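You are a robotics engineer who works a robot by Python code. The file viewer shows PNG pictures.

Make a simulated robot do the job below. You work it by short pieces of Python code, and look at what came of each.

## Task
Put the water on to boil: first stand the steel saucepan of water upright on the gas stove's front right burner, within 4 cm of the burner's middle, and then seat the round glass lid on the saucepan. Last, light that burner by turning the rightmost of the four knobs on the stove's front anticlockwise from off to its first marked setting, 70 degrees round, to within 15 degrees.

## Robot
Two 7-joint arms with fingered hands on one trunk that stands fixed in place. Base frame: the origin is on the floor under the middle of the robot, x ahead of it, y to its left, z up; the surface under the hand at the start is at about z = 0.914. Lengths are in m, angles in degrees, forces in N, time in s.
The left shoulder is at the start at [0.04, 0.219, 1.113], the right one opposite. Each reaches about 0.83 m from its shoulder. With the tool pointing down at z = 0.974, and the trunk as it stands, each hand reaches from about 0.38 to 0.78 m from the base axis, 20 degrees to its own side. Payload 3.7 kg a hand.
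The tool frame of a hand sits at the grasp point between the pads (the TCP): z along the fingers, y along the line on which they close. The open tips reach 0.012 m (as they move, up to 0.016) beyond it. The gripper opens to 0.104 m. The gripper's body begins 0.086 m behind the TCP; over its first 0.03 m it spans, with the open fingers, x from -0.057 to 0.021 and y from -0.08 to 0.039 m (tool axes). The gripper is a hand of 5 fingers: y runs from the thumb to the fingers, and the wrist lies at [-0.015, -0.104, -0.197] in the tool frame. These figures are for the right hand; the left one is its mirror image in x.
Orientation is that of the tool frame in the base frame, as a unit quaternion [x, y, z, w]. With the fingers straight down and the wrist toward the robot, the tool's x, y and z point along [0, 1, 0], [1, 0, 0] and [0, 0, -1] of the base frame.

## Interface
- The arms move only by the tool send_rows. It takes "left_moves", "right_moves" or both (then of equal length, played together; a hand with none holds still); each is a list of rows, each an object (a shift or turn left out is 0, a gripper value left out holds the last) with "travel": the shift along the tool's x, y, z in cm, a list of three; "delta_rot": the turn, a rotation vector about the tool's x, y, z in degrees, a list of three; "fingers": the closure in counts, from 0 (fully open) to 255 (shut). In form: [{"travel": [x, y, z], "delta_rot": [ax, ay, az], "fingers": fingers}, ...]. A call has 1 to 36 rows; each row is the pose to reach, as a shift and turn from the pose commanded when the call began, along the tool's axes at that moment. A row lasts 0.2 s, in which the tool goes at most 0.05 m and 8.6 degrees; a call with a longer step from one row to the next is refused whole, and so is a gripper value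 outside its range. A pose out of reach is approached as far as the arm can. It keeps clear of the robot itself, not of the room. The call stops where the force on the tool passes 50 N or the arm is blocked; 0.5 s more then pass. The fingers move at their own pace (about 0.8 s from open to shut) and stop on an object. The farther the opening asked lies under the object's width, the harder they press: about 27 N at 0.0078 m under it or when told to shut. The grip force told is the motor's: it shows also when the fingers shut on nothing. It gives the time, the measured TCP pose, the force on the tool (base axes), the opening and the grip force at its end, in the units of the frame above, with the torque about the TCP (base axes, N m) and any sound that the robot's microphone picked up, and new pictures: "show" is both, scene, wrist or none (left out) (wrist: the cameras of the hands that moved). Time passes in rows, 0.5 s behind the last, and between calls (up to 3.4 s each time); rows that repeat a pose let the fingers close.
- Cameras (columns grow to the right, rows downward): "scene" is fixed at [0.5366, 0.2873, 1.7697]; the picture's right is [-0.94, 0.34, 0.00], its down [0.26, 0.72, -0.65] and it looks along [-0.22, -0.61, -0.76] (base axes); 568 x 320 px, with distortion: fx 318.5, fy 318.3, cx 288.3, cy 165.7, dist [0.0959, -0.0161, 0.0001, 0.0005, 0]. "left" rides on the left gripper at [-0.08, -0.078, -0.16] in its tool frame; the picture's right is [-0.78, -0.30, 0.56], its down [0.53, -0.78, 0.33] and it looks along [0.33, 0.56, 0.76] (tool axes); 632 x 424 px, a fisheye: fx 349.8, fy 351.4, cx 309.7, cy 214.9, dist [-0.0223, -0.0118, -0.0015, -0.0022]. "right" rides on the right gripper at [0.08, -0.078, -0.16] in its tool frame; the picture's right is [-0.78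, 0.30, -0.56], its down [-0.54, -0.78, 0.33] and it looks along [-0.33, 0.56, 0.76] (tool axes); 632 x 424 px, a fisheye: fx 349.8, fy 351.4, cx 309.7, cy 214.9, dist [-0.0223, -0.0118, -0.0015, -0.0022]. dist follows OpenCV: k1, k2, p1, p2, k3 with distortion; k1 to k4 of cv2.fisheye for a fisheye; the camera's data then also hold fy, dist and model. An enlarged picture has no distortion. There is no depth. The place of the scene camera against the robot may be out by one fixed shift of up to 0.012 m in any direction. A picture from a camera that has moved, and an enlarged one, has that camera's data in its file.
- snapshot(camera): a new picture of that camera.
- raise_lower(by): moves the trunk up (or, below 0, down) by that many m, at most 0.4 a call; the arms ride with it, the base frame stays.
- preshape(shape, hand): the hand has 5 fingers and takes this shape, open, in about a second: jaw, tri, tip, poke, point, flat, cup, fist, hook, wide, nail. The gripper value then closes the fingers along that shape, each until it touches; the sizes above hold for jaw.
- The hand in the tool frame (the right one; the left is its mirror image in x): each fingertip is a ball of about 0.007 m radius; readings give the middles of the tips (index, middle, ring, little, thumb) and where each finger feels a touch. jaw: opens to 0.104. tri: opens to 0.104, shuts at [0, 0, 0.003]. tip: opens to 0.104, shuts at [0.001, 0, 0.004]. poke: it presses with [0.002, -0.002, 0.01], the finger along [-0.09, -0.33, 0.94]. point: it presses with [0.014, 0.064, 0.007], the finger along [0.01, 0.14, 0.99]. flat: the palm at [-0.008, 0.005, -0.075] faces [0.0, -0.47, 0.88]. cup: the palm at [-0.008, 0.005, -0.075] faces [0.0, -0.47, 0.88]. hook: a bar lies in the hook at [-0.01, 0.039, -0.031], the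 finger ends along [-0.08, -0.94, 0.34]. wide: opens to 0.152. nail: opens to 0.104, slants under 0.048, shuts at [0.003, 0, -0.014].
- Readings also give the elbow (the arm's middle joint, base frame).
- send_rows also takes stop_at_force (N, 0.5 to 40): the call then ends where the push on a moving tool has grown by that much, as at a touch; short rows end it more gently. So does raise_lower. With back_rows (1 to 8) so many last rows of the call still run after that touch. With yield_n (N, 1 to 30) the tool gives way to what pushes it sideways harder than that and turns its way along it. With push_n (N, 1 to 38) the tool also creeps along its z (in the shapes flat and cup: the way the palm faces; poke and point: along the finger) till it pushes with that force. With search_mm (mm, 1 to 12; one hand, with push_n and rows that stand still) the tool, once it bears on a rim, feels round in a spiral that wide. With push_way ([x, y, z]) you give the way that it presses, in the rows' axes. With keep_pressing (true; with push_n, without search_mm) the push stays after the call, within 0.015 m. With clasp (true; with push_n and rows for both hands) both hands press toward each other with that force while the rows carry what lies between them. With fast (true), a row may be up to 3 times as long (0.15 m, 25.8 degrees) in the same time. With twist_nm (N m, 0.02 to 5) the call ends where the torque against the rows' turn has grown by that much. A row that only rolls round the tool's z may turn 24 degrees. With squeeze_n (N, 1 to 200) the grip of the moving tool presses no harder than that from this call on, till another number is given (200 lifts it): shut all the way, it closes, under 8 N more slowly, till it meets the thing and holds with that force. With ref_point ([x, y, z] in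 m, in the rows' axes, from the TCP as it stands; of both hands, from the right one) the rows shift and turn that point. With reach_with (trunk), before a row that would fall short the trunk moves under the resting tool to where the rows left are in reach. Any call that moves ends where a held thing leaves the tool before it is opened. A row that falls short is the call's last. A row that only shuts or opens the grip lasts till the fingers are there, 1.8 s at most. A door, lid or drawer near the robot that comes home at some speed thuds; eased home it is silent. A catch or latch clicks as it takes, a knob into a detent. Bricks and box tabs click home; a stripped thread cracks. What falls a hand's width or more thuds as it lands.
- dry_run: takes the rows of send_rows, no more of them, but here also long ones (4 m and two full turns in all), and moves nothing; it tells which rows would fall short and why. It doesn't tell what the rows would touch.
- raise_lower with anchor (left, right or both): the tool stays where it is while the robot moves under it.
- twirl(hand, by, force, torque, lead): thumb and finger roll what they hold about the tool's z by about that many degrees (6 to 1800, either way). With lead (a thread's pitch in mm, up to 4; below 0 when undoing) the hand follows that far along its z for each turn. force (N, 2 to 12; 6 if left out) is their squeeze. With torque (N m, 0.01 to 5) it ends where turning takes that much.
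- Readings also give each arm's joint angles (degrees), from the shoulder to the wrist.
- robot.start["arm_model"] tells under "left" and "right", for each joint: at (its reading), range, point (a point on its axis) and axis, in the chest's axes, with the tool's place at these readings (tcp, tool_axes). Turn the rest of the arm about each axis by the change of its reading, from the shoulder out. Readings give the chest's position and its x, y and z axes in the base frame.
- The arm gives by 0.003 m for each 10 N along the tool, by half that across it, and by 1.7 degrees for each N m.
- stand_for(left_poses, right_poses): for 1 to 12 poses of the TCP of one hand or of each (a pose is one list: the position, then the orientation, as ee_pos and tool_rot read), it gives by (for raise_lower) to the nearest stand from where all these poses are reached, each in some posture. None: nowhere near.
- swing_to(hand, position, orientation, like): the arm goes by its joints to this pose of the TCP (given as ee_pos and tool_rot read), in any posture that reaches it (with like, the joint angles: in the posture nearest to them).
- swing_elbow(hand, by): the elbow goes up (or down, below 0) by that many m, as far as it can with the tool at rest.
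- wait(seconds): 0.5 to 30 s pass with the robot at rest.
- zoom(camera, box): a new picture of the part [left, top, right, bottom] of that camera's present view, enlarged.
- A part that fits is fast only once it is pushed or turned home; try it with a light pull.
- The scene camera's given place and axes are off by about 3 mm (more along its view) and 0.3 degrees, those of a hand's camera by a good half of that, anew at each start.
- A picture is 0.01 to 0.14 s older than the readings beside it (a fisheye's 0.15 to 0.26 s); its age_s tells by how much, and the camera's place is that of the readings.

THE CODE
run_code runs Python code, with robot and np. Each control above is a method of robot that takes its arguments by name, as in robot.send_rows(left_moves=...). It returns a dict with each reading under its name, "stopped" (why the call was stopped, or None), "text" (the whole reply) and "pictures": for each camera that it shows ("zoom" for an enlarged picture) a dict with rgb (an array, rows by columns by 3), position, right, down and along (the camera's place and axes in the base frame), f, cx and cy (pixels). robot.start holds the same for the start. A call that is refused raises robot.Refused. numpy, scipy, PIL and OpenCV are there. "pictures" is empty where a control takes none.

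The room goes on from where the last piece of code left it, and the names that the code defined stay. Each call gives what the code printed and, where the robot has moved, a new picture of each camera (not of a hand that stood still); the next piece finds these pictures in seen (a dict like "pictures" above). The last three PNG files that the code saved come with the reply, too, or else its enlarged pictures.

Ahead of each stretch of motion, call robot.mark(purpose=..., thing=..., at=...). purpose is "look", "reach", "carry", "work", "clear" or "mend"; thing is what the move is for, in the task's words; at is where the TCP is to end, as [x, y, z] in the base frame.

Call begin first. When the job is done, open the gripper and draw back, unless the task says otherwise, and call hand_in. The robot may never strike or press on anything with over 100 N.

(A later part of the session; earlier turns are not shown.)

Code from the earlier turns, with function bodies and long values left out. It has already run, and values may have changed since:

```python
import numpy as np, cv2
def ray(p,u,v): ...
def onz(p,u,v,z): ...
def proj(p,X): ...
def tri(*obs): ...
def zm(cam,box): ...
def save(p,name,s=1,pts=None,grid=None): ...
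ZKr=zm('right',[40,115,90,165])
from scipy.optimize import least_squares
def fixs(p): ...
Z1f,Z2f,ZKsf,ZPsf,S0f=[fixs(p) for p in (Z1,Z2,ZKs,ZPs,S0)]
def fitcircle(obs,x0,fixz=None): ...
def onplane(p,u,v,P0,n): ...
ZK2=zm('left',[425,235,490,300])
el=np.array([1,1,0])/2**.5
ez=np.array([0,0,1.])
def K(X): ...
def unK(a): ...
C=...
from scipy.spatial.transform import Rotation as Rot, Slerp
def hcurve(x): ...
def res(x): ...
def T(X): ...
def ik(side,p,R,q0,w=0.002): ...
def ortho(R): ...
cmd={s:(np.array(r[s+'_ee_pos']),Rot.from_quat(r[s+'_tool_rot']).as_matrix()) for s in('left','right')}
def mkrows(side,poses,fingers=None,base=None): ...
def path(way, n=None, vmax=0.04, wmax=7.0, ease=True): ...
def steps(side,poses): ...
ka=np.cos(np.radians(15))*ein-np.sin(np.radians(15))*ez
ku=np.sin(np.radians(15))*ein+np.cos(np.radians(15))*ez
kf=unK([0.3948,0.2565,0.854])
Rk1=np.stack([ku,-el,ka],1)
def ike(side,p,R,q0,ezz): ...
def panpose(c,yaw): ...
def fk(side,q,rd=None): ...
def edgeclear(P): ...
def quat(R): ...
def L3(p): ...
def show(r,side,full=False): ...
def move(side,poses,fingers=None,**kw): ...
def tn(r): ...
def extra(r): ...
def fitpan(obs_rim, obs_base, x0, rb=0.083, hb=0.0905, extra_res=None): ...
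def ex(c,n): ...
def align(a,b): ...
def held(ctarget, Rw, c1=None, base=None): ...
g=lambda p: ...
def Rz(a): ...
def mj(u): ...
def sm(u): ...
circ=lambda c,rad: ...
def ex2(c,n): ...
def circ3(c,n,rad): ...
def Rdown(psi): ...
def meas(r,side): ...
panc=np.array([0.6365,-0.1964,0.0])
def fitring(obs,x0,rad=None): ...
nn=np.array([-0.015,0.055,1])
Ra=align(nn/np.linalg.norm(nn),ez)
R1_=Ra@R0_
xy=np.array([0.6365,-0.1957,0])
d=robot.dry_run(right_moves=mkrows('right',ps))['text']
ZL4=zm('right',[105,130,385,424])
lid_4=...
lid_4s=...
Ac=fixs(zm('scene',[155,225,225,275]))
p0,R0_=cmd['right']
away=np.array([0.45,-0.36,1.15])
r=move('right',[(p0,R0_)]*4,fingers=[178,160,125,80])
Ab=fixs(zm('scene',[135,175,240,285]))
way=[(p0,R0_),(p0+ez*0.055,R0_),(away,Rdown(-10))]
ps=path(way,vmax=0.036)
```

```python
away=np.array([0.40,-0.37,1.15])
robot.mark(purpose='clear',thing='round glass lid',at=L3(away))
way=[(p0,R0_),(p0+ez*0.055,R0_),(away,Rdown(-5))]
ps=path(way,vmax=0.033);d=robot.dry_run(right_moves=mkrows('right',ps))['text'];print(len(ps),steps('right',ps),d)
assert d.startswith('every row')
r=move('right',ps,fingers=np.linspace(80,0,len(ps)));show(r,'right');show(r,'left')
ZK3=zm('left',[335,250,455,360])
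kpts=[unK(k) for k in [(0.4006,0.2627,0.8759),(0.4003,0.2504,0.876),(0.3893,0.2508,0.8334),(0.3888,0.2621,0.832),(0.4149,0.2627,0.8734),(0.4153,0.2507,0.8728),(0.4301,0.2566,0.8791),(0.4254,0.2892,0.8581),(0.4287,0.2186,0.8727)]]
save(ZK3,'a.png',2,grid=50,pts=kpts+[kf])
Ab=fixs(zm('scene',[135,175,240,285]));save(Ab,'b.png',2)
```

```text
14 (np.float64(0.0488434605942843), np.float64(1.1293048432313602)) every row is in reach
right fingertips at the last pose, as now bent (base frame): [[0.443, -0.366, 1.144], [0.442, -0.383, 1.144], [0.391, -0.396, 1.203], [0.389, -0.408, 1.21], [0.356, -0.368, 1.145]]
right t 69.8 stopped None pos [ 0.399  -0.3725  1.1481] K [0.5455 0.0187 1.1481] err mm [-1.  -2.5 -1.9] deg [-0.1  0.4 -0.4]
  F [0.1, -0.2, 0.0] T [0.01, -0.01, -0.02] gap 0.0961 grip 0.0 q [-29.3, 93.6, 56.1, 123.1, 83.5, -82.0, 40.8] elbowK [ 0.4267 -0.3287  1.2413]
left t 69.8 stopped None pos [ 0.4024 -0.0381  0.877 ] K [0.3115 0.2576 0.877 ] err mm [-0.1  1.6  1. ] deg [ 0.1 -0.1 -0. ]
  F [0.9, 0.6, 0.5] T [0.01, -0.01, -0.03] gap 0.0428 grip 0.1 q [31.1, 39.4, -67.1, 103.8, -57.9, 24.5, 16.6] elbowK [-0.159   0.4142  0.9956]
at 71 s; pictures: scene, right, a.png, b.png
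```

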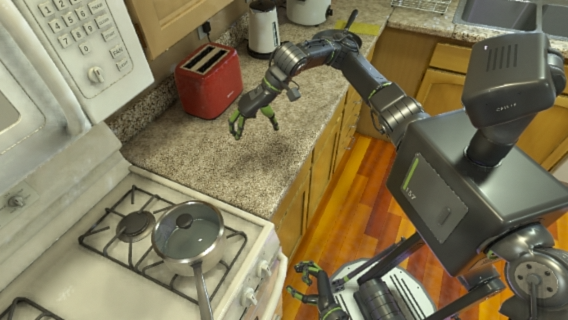

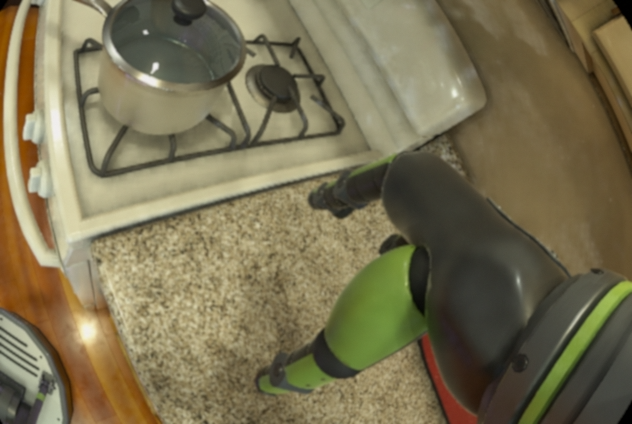

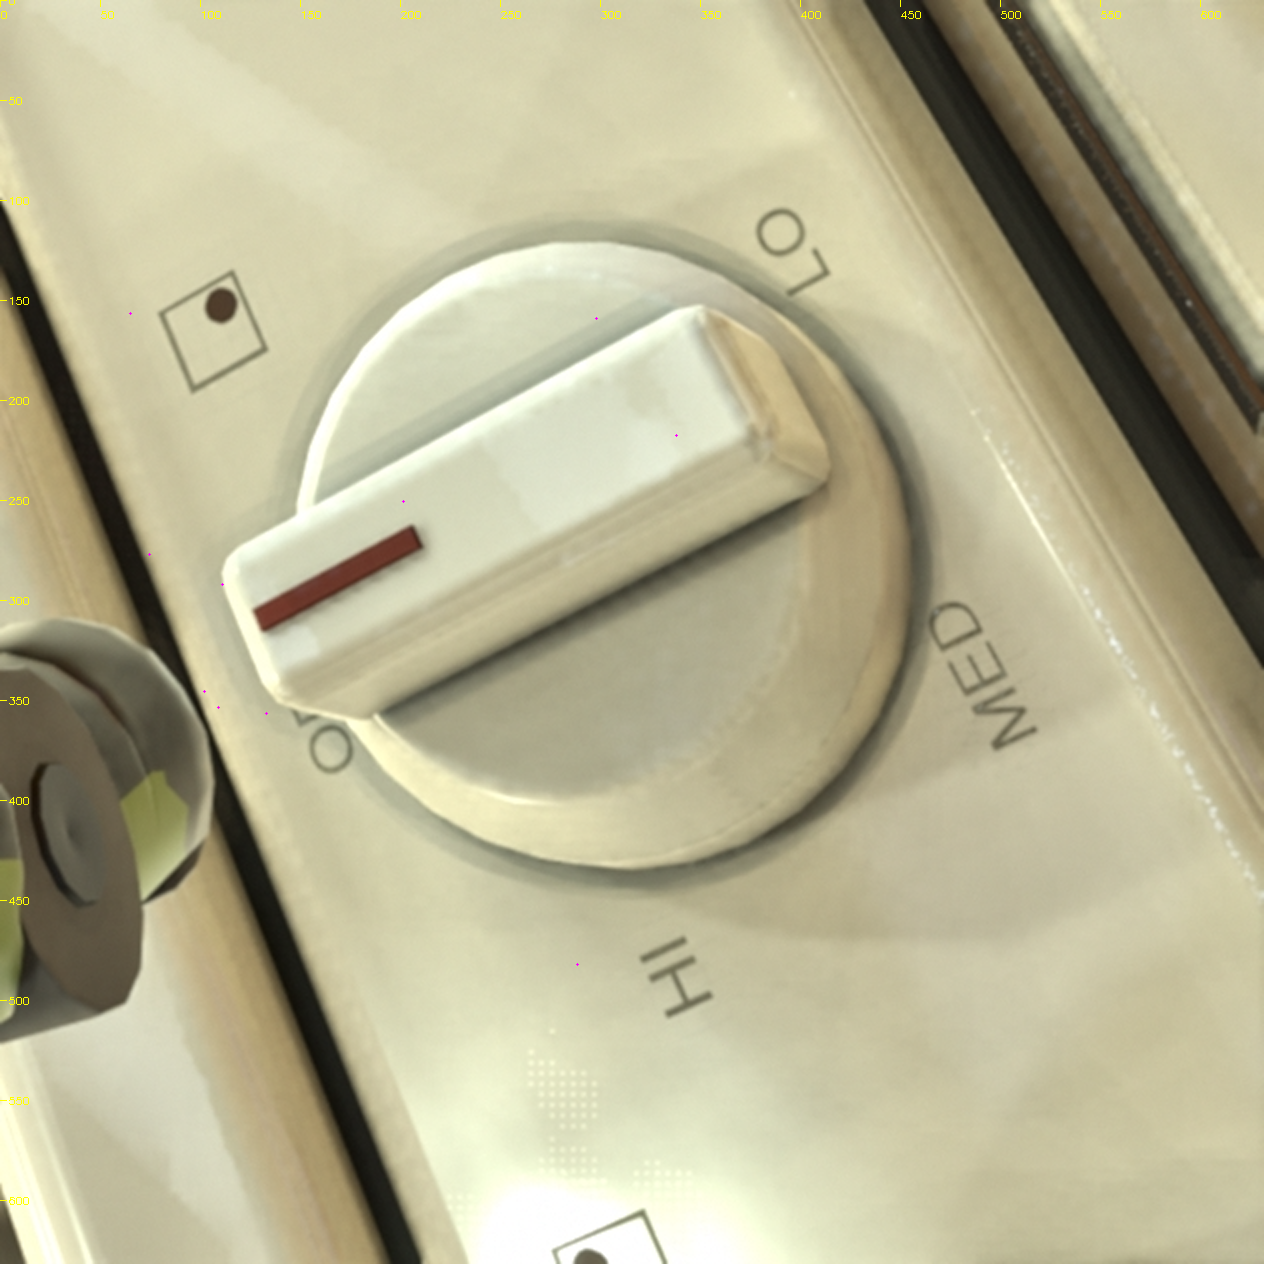

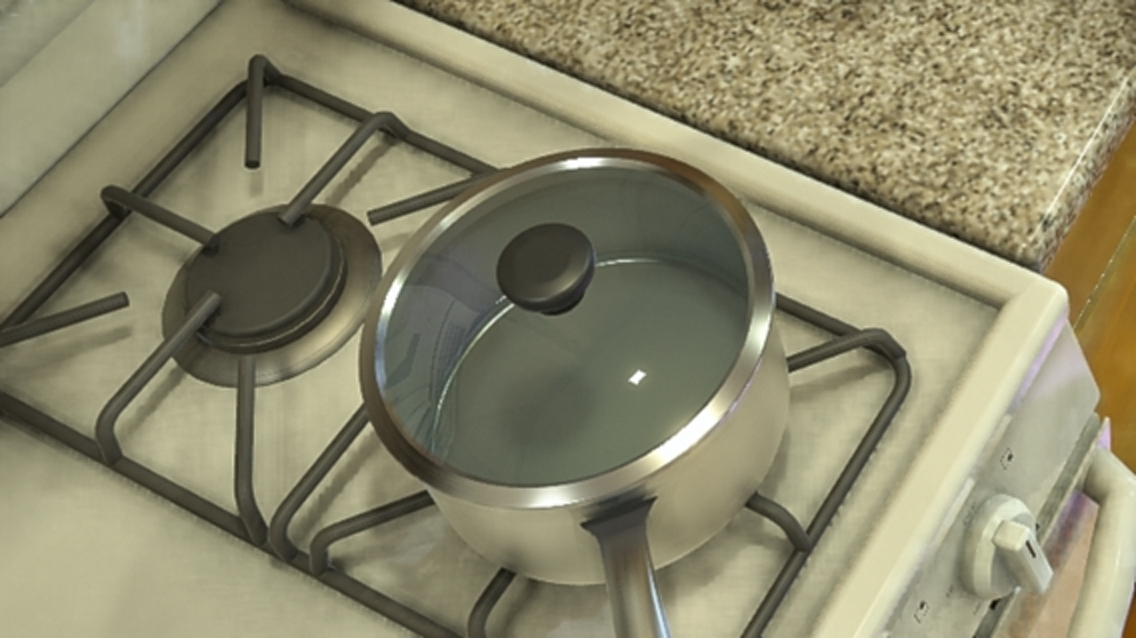

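```python
C3={'mark top':(129,310),'mark bot':(209,268),'F TL':(141,348),'F TR':(115,286),'F BR':(351,156),'F BL':(379,220),'B TL':(185,358),'HI':(338,489)}
out={}
for k,v3 in C3.items():
    v=C[k]
    X,e=tri((ZK2,*v[0]),(ZKr,*v[1]),(ZK3,*v3));X2,e2=tri((ZK2,*v[0]),(ZK3,*v3));out[k]=X;print(k,K(X),e,K(X2),e2)
X,e=tri((ZK2,511,215),(ZKr,486,421),(ZK3,110,152));print('icon',K(X),e)
fc=np.mean([out[k] for k in ('F TL','F TR','F BR','F BL')],0);print('face centre',K(fc))
u_=(out['F TL']+out['F TR']-out['F BL']-out['F BR'])/2;print('len',np.linalg.norm(u_),K(u_/np.linalg.norm(u_)),'width',np.linalg.norm(out['F TL']-out['F TR']),np.linalg.norm(out['F BL']-out['F BR']))
print('depth',(out['B TL']-out['F TL'])@ka,'panel',(out['HI']-fc)@ka,(X-fc)@ka)
# disc centre on the panel
disc=[(290,120),(220,141),(170,190),(150,250),(200,392),(260,426),(320,434),(390,412),(440,350),(455,280),(440,210),(400,160)]
Pp=out['HI']-ka*0.003
def res(x):
    c=fc+ka*((Pp-fc)@ka)+x[0]*ku+x[1]*el
    return [np.linalg.norm(onplane(ZK3,u,v,Pp,ka)-c)-x[2] for u,v in disc]
s=least_squares(res,[0,0,0.027]);print('disc offset u,left,r',s.x.round(4),np.abs(s.fun).max())
```

```text
mark top [0.3992 0.2595 0.8699] [0.0016, 0.0018, 0.0006] [0.4002 0.2588 0.8693] [0.0005, 0.0005]
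mark bot [0.3953 0.2592 0.8543] [0.0012, 0.0011, 0.0004] [0.3961 0.2588 0.854 ] [0.0005, 0.0005]
F TL [0.4008 0.2652 0.8704] [0.0016, 0.0014, 0.0006] [0.4018 0.2646 0.8699] [0.0007, 0.0007]
F TR [0.4014 0.2533 0.8704] [0.002, 0.0016, 0.001] [0.4028 0.2527 0.8701] [0.0011, 0.0011]
F BR [0.3897 0.2535 0.8262] [0.0019, 0.0019, 0.0006] [0.391  0.2527 0.8254] [0.0006, 0.0006]
F BL [0.3888 0.2643 0.8267] [0.0018, 0.0014, 0.0008] [0.3896 0.2638 0.8261] [0.0011, 0.0011]
B TL [0.4158 0.2662 0.8657] [0.0014, 0.0016, 0.0005] [0.4167 0.2655 0.8652] [0.0005, 0.0005]
HI [0.4262 0.2927 0.8513] [0.0015, 0.0013, 0.0005] [0.427  0.2922 0.8508] [0.0007, 0.0007]
icon [0.4297 0.2213 0.8649] [0.0015, 0.0017, 0.0006]
face centre [0.3951 0.2591 0.8484]
len 0.04551906194112522 [0.2602 0.007  0.9655] width 0.01189285499785481 0.010869222603295972
depth 0.015696318792096903 panel 0.02922307754085139 0.029118202036918204
disc offset u,left,r [ 0.0003 -0.0004  0.0275] 0.0005428454103230916
at 71 s; pictures: none, as the robot has not moved
```

```python
kf=unK([0.3955,0.2588,0.8483])
cmd['left']=meas(r,'left')
tk=kf+ka*0.002
robot.mark(purpose='reach',thing='rightmost knob',at=L3(tk))
ps=path([cmd['left'],(kf-ka*0.03,Rk1),(tk,Rk1)],n=9)
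r=move('left',ps,fingers=np.linspace(152,178,9));show(r,'left');print(r['left_fingertips']);extra(r)
A=fixs(zm('scene',[240,245,310,305]));save(A,'a.png',2)
ZK4=zm('left',[250,190,400,340]);save(ZK4,'b.png',1,pts=[kf])
```

```text
left t 73.3 stopped None pos [ 0.4621 -0.0966  0.8479] K [0.3951 0.2584 0.8479] err mm [-1.9  1.4  0.1] deg [ 0.1 -0.1 -0. ]
  F [-4.0, 3.1, 2.0] T [0.01, -0.05, 0.07] gap 0.0326 grip 0.1 q [35.2, 23.7, -66.1, 83.1, -56.5, 30.0, 12.0] elbowK [-0.077   0.3891  0.9744]
[[-0.0087, 0.0219, 0.0043], [0.0084, 0.0226, 0.0037], [0.0244, -0.007, -0.0557], [0.0358, -0.0079, -0.0626], [0.0001, -0.0224, 0.0022]]
['left_touch: [-, [0.0057, 0.0211, 0.0106], -, -, [0.0, -0.0224, 0.0093]]', "left joints allow a turn about the tool's z of: [160.0, -120.0]"]
at 74 s; pictures: scene, left, a.png, b.png
```

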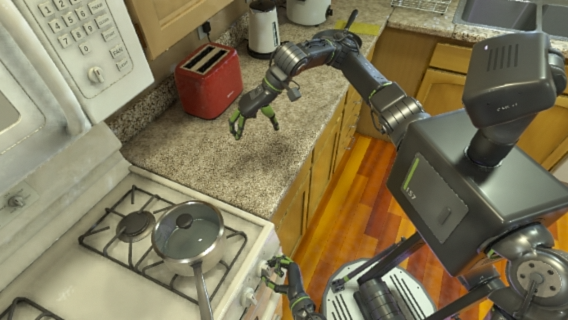

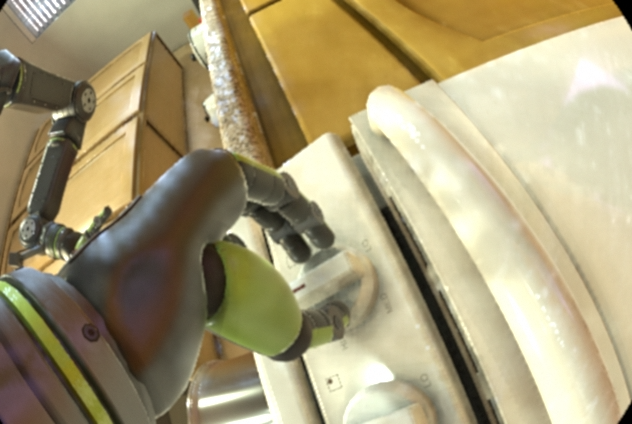

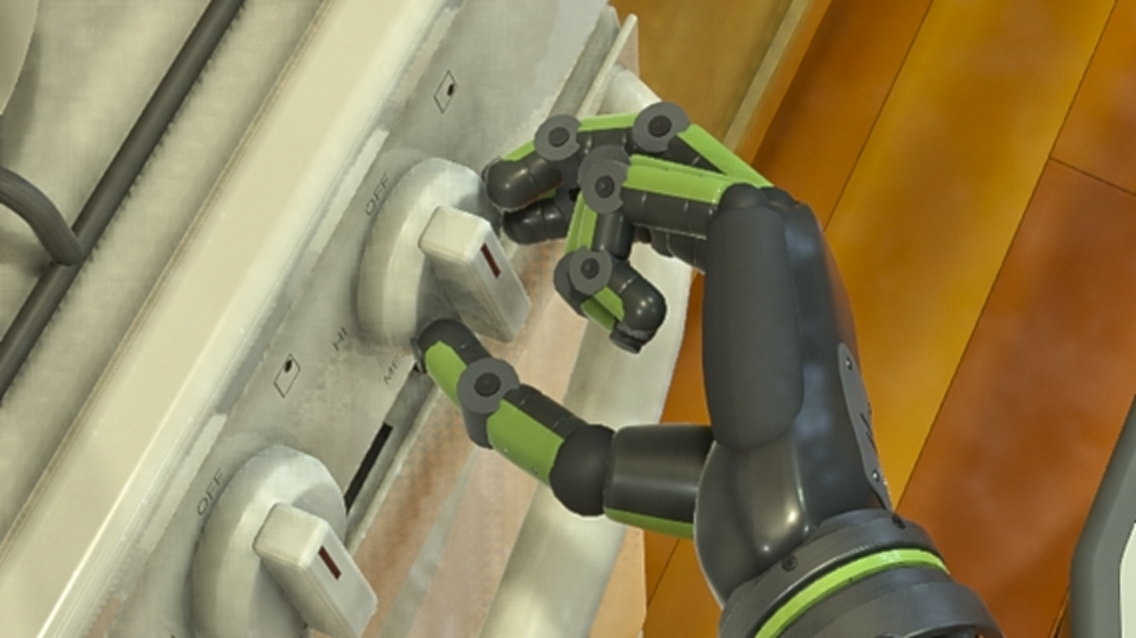

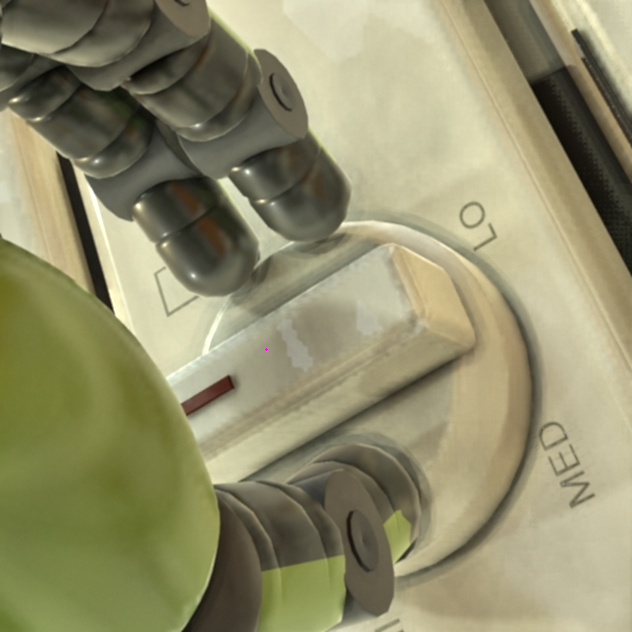

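```python
pm,Rm=meas(r,'left')
for k,v4 in {'mark bot':(233,382),'F BR':(393,246),'F BL':(421,318)}.items():
    X,e=tri((ZK3,*C3[k]),(ZK4,*v4));print(k,K(X),e,'tool',(Rm.T@(X-pm)).round(4))
    X,e=tri((ZK3,*C3[k]),(ZK4,*v4),(ZK2,*C[k][0]));print('   3',K(X),e,'tool',(Rm.T@(X-pm)).round(4))
for zf in (-0.006,-0.003,0):
    print(zf,[(Rm.T@(onplane(ZK4,*v,pm+Rm[:,2]*zf,Rm[:,2])-pm)).round(4)[:2] for v in [(233,382),(393,246),(421,318)]])
ZK5=fixs(zm('scene',[250,255,290,290]));save(ZK5,'a.png',2,grid=50,pts=[pm+Rm@np.array(t) for t in r['left_fingertips']]+[kf])
```

```text
mark bot [0.3991 0.2591 0.8547] [0.0007, 0.0007] tool [ 0.0076 -0.0006  0.0021]
   3 [0.3964 0.2594 0.8542] [0.0002, 0.0014, 0.0012] tool [ 0.0064 -0.0009 -0.0003]
F BR [0.3945 0.2526 0.8258] [0.0006, 0.0006] tool [-0.0215  0.0058  0.0052]
   3 [0.3914 0.2532 0.8256] [0.0001, 0.0013, 0.0012] tool [-0.0225  0.0052  0.0023]
F BL [0.3963 0.2633 0.8264] [0.0005, 0.0005] tool [-0.0204 -0.0049  0.0068]
   3 [0.3901 0.2645 0.8261] [0.0004, 0.0017, 0.0019] tool [-0.0223 -0.0061  0.0009]
-0.006 [array([ 0.0036, -0.0051]), array([-0.0251, -0.0003]), array([-0.0248, -0.0109])]
-0.003 [array([ 0.0052, -0.0037]), array([-0.024 ,  0.0012]), array([-0.0237, -0.0096])]
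0 [array([ 0.0069, -0.0022]), array([-0.0229,  0.0028]), array([-0.0226, -0.0083])]
at 76 s; pictures: a.png
```

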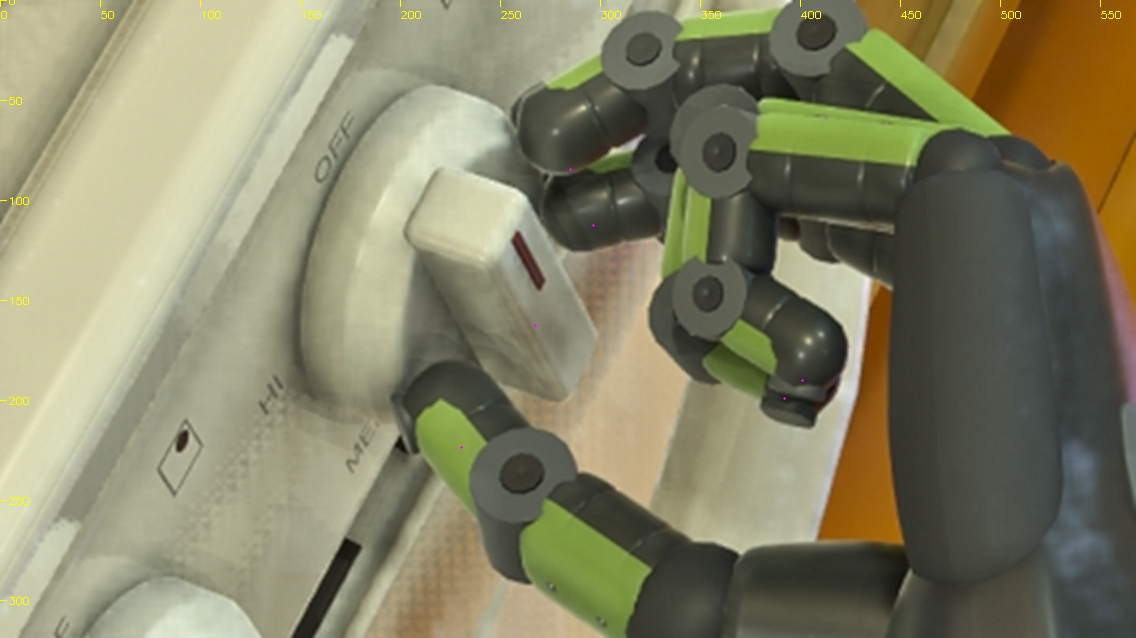

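```python
for nm,a,b in [('mark top',(312,75),(259,116)),('mark bot',(320,93),(270,144)),('F BL',(327,129),(280,200)),('OFF',(255,47),(167,74)),('icon2',(205,141),(91,220))]:
    P=onplane(ZKsf,*a,kf,el);Q=onplane(ZK5,*b,kf,el);print(nm,'along axis mm',round((Q-P)@ka*1000,1),'up',round((Q-P)@ku*1000,1))
ZK6=zm('left',[250,190,400,340])
print('LO',tri((ZK3,396,126),(ZK4,478,225)),'MED',tri((ZK3,490,337),(ZK4,566,463)))
for nm,a,b in [('LO',(396,126),(478,225)),('MED',(490,337),(566,463))]:
    X,e=tri((ZK3,*a),(ZK4,*b));print(nm,(Rm.T@(X-pm)).round(4))
```

```text
mark top along axis mm -0.5 up 0.6
mark bot along axis mm 0.2 up 0.3
F BL along axis mm 0.6 up 0.2
OFF along axis mm 1.4 up -1.5
icon2 along axis mm 0.2 up -0.4
LO (array([ 0.47  , -0.128 ,  0.8144]), [0.0005, 0.0005]) MED (array([ 0.4984, -0.1008,  0.8175]), [0.0007, 0.0007])
LO [-0.0251  0.0167  0.0355]
MED [-0.0219 -0.0226  0.0356]
at 78 s; pictures: 115_zoom.png
```

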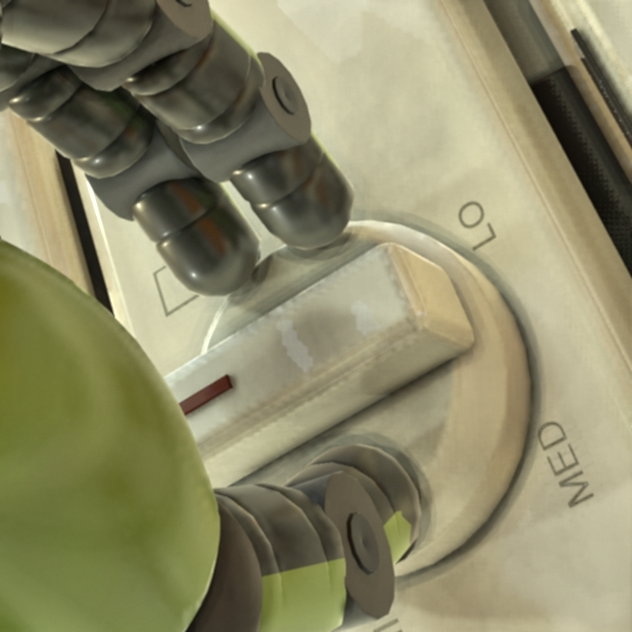

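```python
tk=cmd['left'][0]-ka*0.0037+el*0.001
r=move('left',[(tk,Rk1)]*5,fingers=[178,205,235,255,255],squeeze_n=14);show(r,'left');print(r['left_fingertips']);extra(r)
ZK5=fixs(zm('scene',[250,255,290,290]));save(ZK5,'a.png',2)
ZK4=zm('left',[250,190,400,340]);save(ZK4,'b.png',1,pts=[kf])
```

```text
STOP stopped in row 3 (left hand): the held thing left the tool; the commanded pose is now the measured one
left t 81.3 stopped stopped in row 3 (left hand): the held thing left the tool; the commanded pose is now the measured one pos [ 0.4624 -0.0932  0.8472] K [0.3929 0.2611 0.8472] err mm [0. 0. 0.] deg [0. 0. 0.]
  F [0.2, 1.1, 0.5] T [0.01, 0.01, -0.03] gap 0.0275 grip 6.6 q [35.1, 24.3, -66.1, 83.9, -56.5, 29.7, 12.2] elbowK [-0.0833  0.3913  0.9751]
[[-0.0077, 0.0184, 0.0033], [0.0085, 0.0195, 0.0031], [0.0252, -0.0058, -0.0604], [0.036, -0.0082, -0.0672], [-0.0009, -0.0168, 0.0016]]
['left_mean force: [-0.86, -0.72, 0.52]', 'right_mean force: [-0.02, -0.19, 0.46]', "left joints allow a turn about the tool's z of: [160.0, -120.0]", 'stopped in row 3 (left hand): the held thing left the tool; the commanded pose is now the measured one']
at 82 s; pictures: scene, left, a.png, b.png
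```

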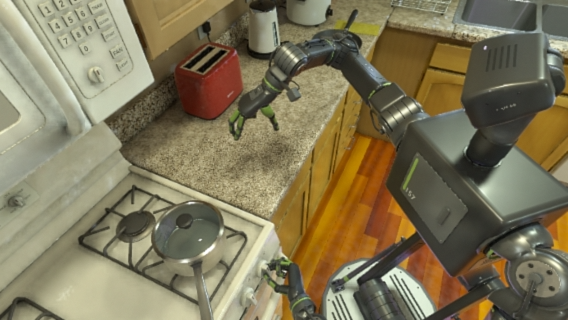

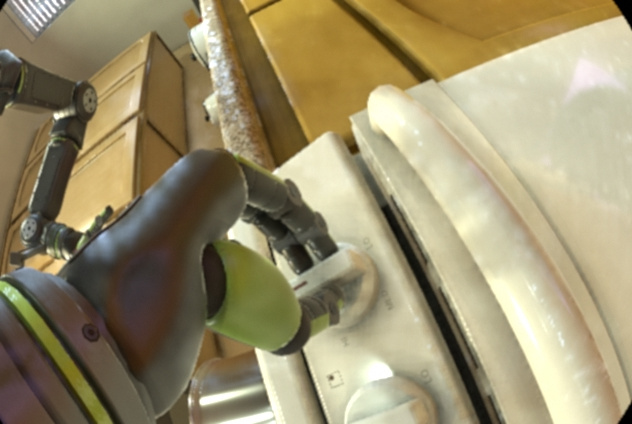

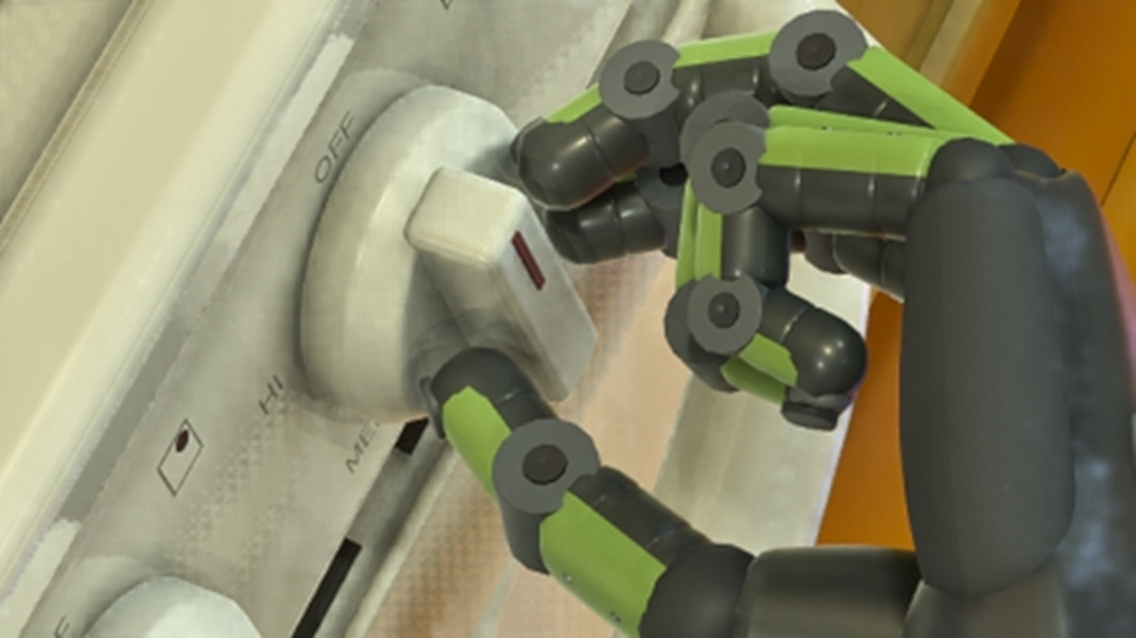

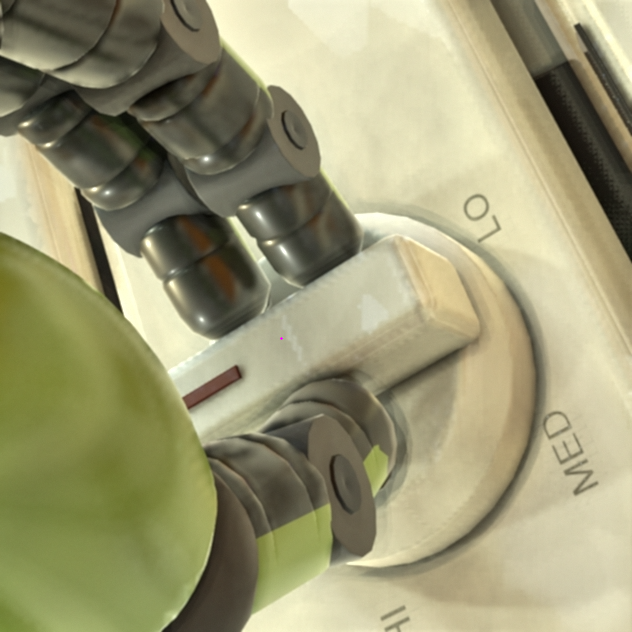

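```python
r=move('left',[cmd['left']]*2,fingers=[255,255],squeeze_n=14);show(r,'left');print(r['left_fingertips']);extra(r)
ZK5=fixs(zm('scene',[250,255,290,290]));save(ZK5,'a.png',2)
ZK4=zm('left',[250,190,400,340]);save(ZK4,'b.png',1,pts=[kf])
```

```text
left t 84.7 stopped None pos [ 0.4619 -0.0927  0.8473] K [0.3922 0.2611 0.8473] err mm [-0.5  0.5  0.1] deg [-0.1  0.   0.1]
  F [0.8, 3.5, -0.7] T [-0.01, 0.0, 0.01] gap 0.0153 grip 14.6 q [35.1, 24.4, -66.2, 84.1, -56.6, 29.7, 12.3] elbowK [-0.0833  0.3913  0.9751]
[[-0.0085, 0.0115, 0.0037], [0.0095, 0.0122, 0.0028], [0.0259, -0.0045, -0.0656], [0.0373, -0.0064, -0.0701], [-0.0011, -0.0117, 0.0017]]
['left_mean force: [0.43, 3.33, -0.04]', 'left_touch: [[-0.0084, 0.0067, 0.0029], [0.0093, 0.0071, 0.0031], -, -, [-0.0018, -0.0077, 0.0024]]', 'right_mean force: [0.13, -0.03, -0.18]', "left joints allow a turn about the tool's z of: [160.0, -120.0]"]
at 85 s; pictures: scene, left, a.png, b.png
```

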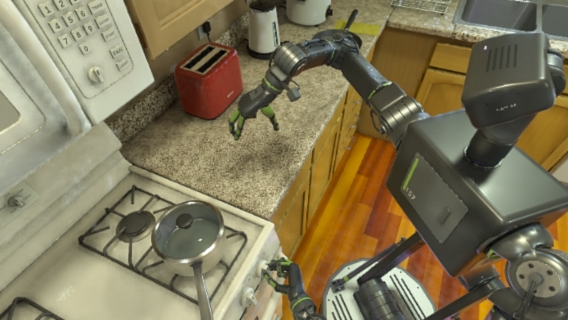

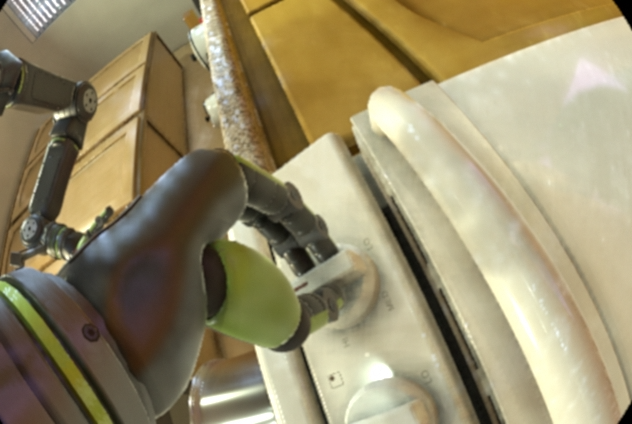

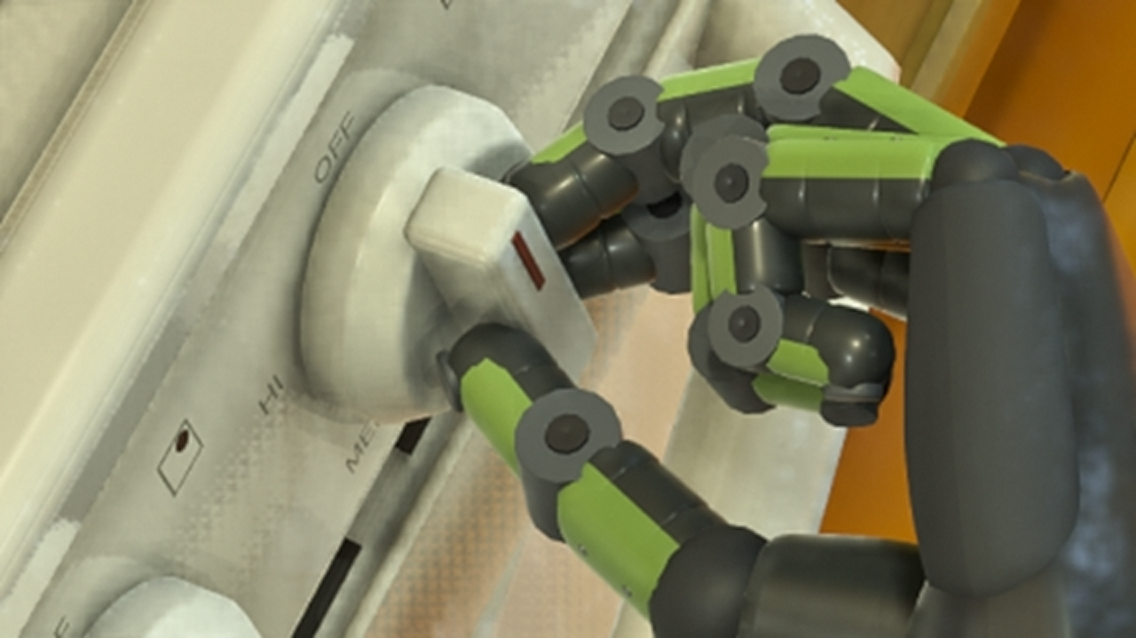

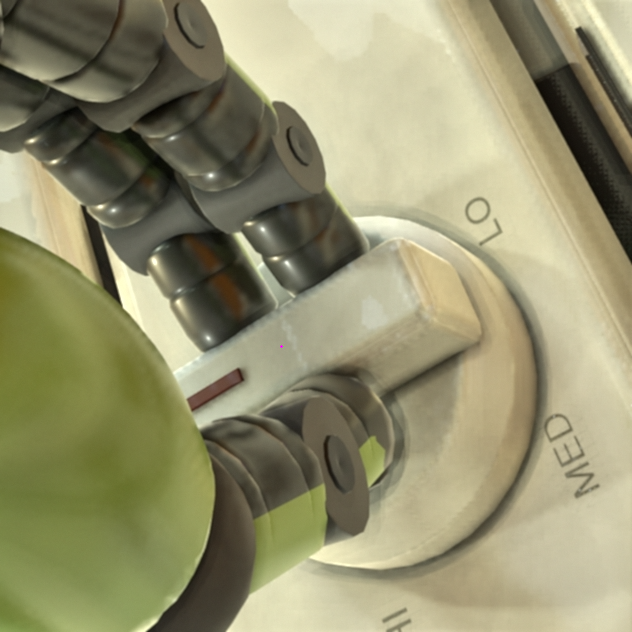

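```python
pk=cmd['left'][0]+el*0.0005+ka*0.0005
def Rk(a):return Rk1@Rot.from_euler('z',-a,degrees=True).as_matrix()
angs=[2,5,10,16,23,30,37,44,51,57,62,66,69,70]
ps=[(pk,Rk(a)) for a in angs]
d=robot.dry_run(left_moves=mkrows('left',ps))['text'];print(d)
assert d.startswith('every row')
robot.mark(purpose='work',thing='rightmost knob',at=L3(pk))
r=move('left',ps,twist_nm=0.6);show(r,'left');print(r['left_fingertips']);extra(r)
print('hand turned',np.degrees(Rot.from_matrix(Rk1.T@meas(r,'left')[1]).as_rotvec()).round(1))
ZK5=fixs(zm('scene',[250,255,290,290]));save(ZK5,'a.png',2,grid=50)
ZK4=zm('left',[250,190,400,340]);save(ZK4,'b.png',1,grid=50)
```

```text
every row is in reach
left fingertips at the last pose, as now bent (base frame): [[0.458, -0.106, 0.856], [0.47, -0.096, 0.862], [0.437, -0.033, 0.87], [0.442, -0.022, 0.874], [0.464, -0.092, 0.837]]
left t 90.4 stopped None pos [ 0.462  -0.0936  0.8504] K [0.3929 0.2605 0.8504] err mm [-1.1 -0.4  3.3] deg [-0.4 -0.2  0.5]
  F [-2.0, 3.5, -0.3] T [0.02, -0.04, -0.03] gap 0.0152 grip 13.5 q [11.0, 7.8, -39.6, 70.8, -20.1, 42.0, 13.5] elbowK [-0.0953  0.2568  0.9057]
[[-0.0089, 0.0115, 0.0029], [0.0077, 0.0136, 0.0026], [0.0259, -0.0045, -0.0656], [0.0373, -0.0064, -0.0701], [-0.0011, -0.0117, 0.0017]]
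['left_touch: [[-0.009, 0.0064, 0.0033], [0.008, 0.0078, 0.0027], -, -, [-0.0016, -0.0076, 0.0015]]', "left joints allow a turn about the tool's z of: [230.0, -50.0]"]
hand turned [ -0.5   0.1 -69.4]
at 91 s; pictures: scene, left, a.png, b.png
```

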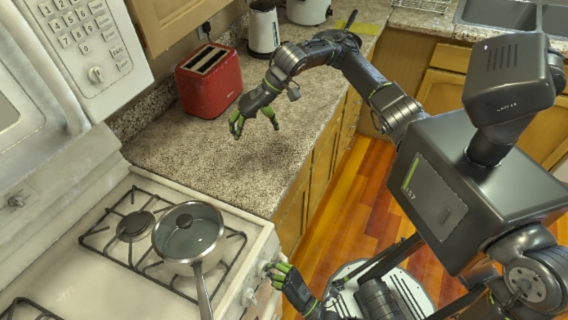

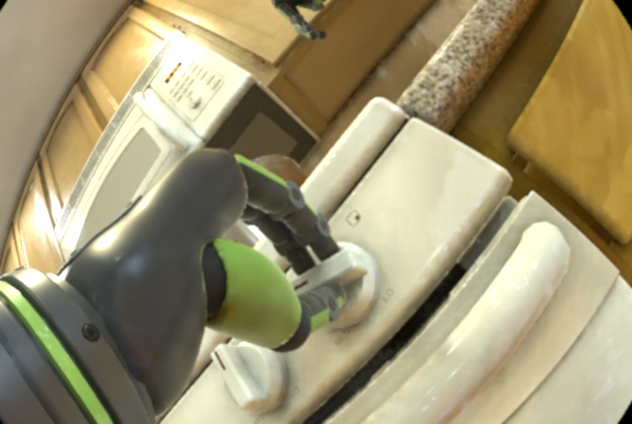

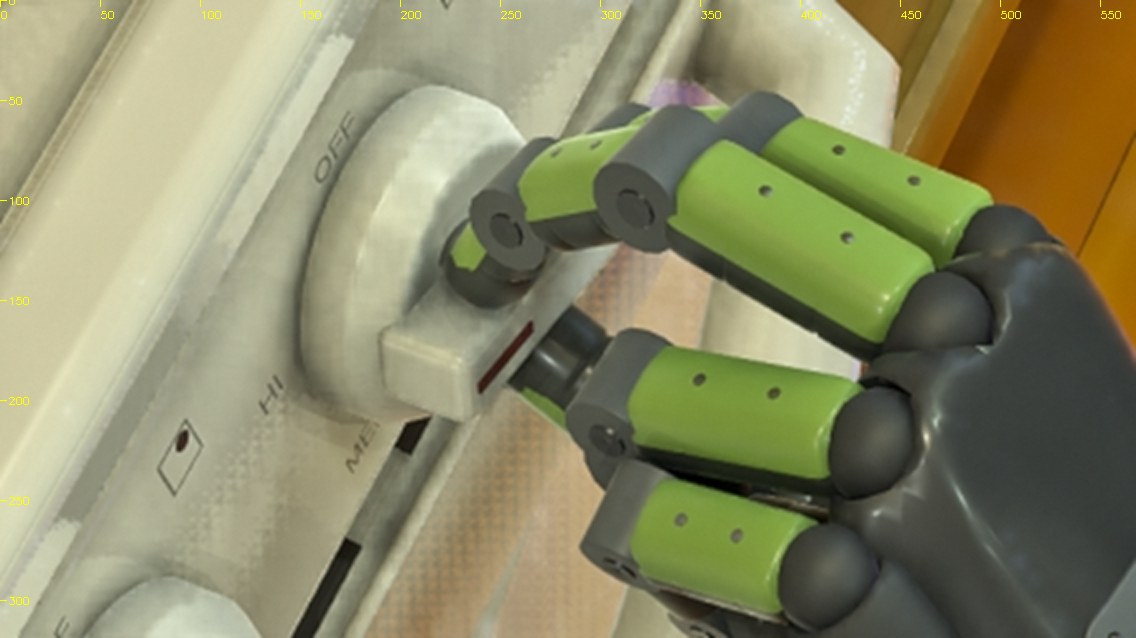

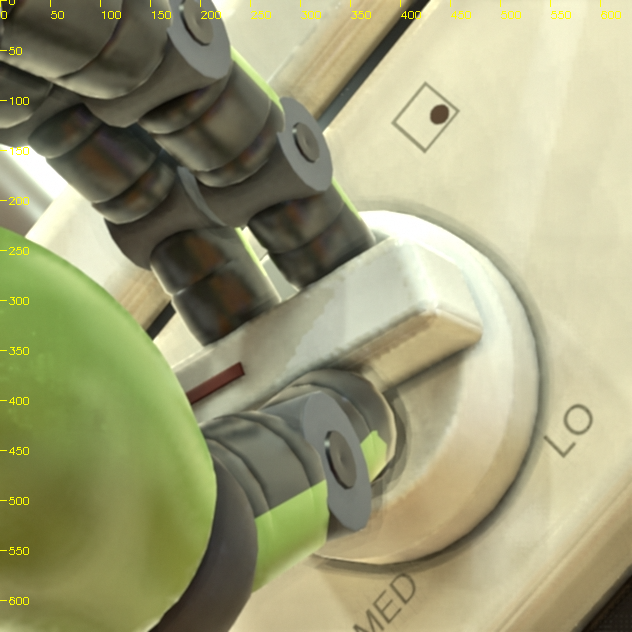

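```python
def kang(p,a,b):
    d=onplane(p,*a,kf,ka)-onplane(p,*b,kf,ka);return round(float(np.degrees(np.arctan2(d@el,d@ku))),1),round(float(np.linalg.norm(d)),4)
print('before',kang(ZK5,(259,116),(270,144)),'now',kang(ZK5,(240,195),(266,162)),'HI',kang(ZK3,(338,489),tuple(proj(ZK3,kf+ka*0.029)[0])))
print('hand cam',kang(ZK4,(190,399),(242,368)),kang(ZK4,(180,373),(390,240)))
```

```text
before (-5.7, 0.0152) now (70.7, 0.0154) HI (72.9, 0.0321)
hand cam (69.1, 0.0098) (70.3, 0.0385)
at 91 s; pictures: none, as the robot has not moved
```

```python
p0,R0_=cmd['left']
end=unK([0.28,0.27,1.02])
robot.mark(purpose='clear',thing='rightmost knob',at=L3(end))
r=move('left',[(p0,R0_),(p0-ka*0.001,R0_),(p0-ka*0.002,R0_)],fingers=[215,190,165]);show(r,'left');extra(r)
assert r['stopped'] is None and r['left_finger_gap']>0.028
p1=cmd['left'][0]
ps=path([cmd['left'],(p1-ka*0.06,R0_),(end,R0_)],vmax=0.032)
d=robot.dry_run(left_moves=mkrows('left',ps))['text'];print(len(ps),steps('left',ps),d)
assert d.startswith('every row')
f=[165]*4+list(np.linspace(150,0,len(ps)-4))
r=move('left',ps,fingers=f);show(r,'left');show(r,'right');extra(r)
ZK7=fixs(zm('scene',[240,255,295,310]));save(ZK7,'a.png',2,grid=50)
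u,v=proj(seen['left'],[0.641,-0.192,0.97])[0];print(u,v)
ZB=zm('left',[int(u-90),int(min(v+70,424)-160),int(u+90),int(min(v+70,424))]);save(ZB,'b.png',1)
Ab=fixs(zm('scene',[135,175,240,285]));save(Ab,'c.png',2)
```

```text
left t 92.9 stopped None pos [ 0.4618 -0.0934  0.8505] K [0.3926 0.2605 0.8505] err mm [ 0.1 -1.6  2.9] deg [-0.3  0.2  0.4]
  F [-0.1, 0.6, -0.8] T [0.0, -0.01, 0.05] gap 0.0363 grip 0.1 q [10.9, 7.9, -39.6, 71.0, -20.0, 41.9, 13.5] elbowK [-0.0952  0.2569  0.9051]
["left joints allow a turn about the tool's z of: [230.0, -50.0]"]
10 (np.float64(0.03555733194381082), np.float64(9.916283933741142e-15)) every row is in reach
left fingertips at the last pose, as now bent (base frame): [[0.382, -0.027, 1.041], [0.394, -0.016, 1.046], [0.367, 0.048, 1.039], [0.371, 0.06, 1.042], [0.392, 0.0, 0.997]]
left t 95.5 stopped None pos [ 0.3887 -0.0094  1.0208] K [0.2815 0.2682 1.0208] err mm [-0.2 -2.3  0.8] deg [-0.2 -0.1  0.1]
  F [-0.5, -0.4, 0.9] T [0.02, -0.01, 0.03] gap 0.0979 grip 0.1 q [2.7, 34.4, -37.5, 122.6, -15.7, 13.5, 26.8] elbowK [-0.2244  0.3236  0.9436]
right t 95.5 stopped None pos [ 0.3992 -0.3717  1.1477] K [0.5451 0.0194 1.1477] err mm [-0.8 -1.7 -2.3] deg [ 0.1  0.4 -0.4]
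  F [-0.1, 0.5, 0.3] T [0.01, -0.01, 0.0] gap 0.0961 grip 0.1 q [-29.3, 93.7, 56.0, 123.0, 83.5, -82.0, 40.8] elbowK [ 0.4263 -0.3277  1.2382]
["left joints allow a turn about the tool's z of: [90.0, -60.0]"]
281.74802338883615 251.02129138990168
at 97 s; pictures: scene, left, a.png, b.png, c.png
```

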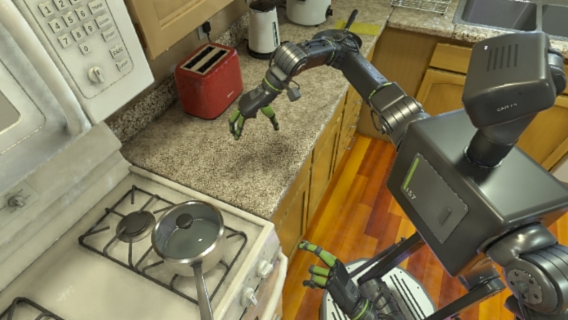

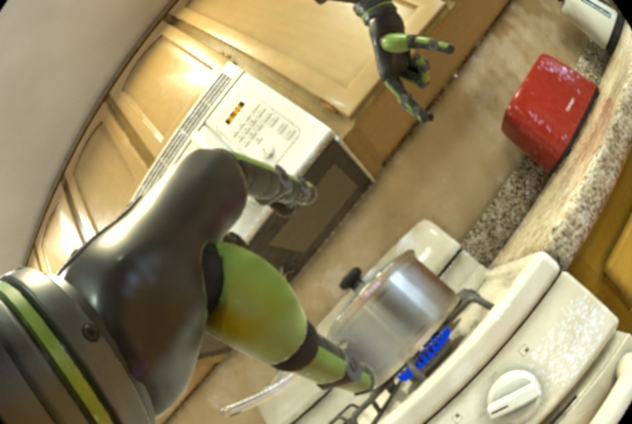

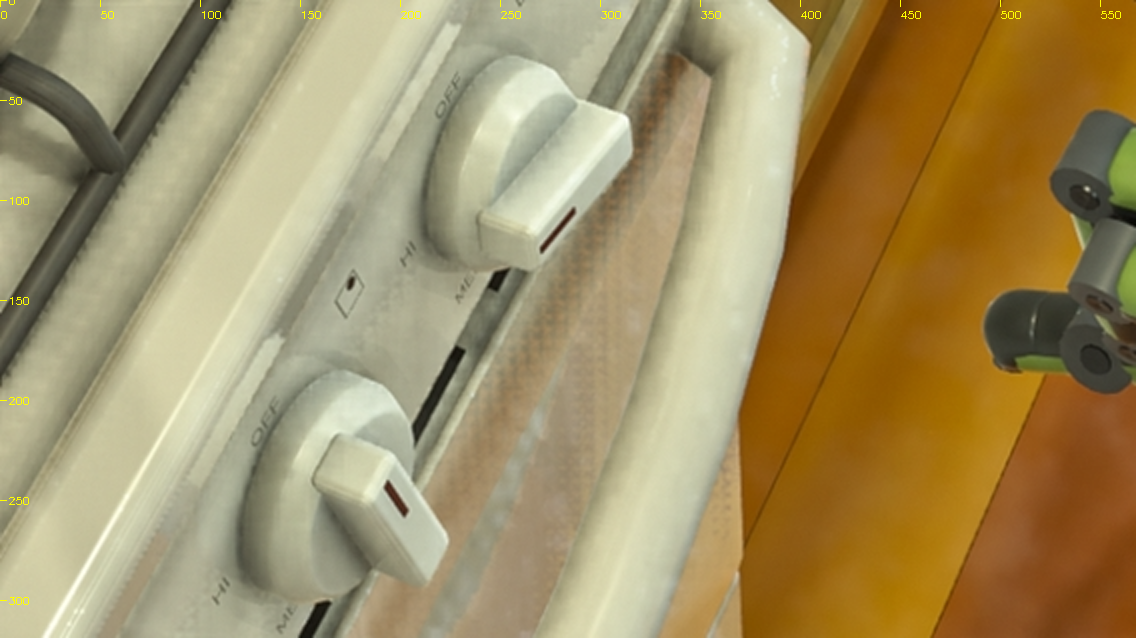

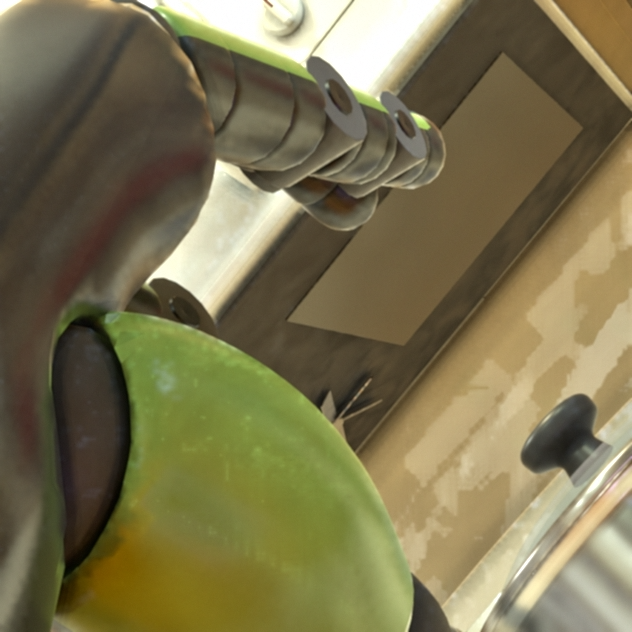

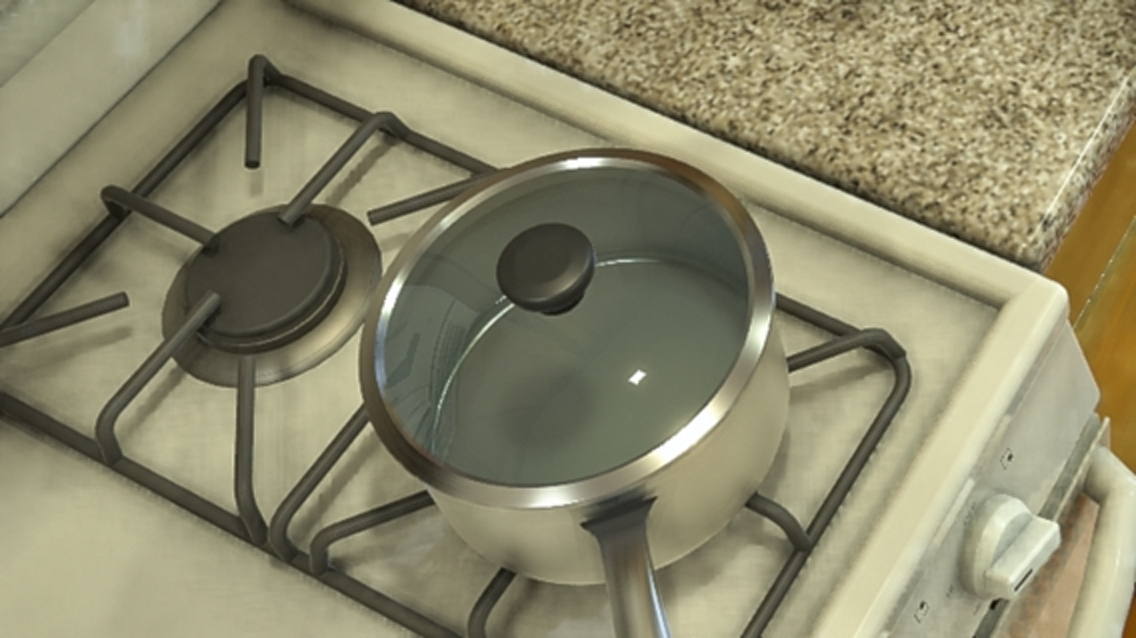

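```python
print('knob',kang(ZK7,(271,126),(288,104)),'neighbour',kang(ZK7,(194,241),(203,258)))
ZB=zm('left',[320,235,490,405]);save(ZB,'a.png',2)
ZK8=zm('left',[470,340,560,424]);save(ZK8,'b.png',1,grid=50)
ZR9=zm('right',[60,0,270,185]);save(ZR9,'c.png',1)
```

```text
knob (71.6, 0.0158) neighbour (-4.3, 0.0156)
at 100 s; pictures: a.png, b.png, c.png
```

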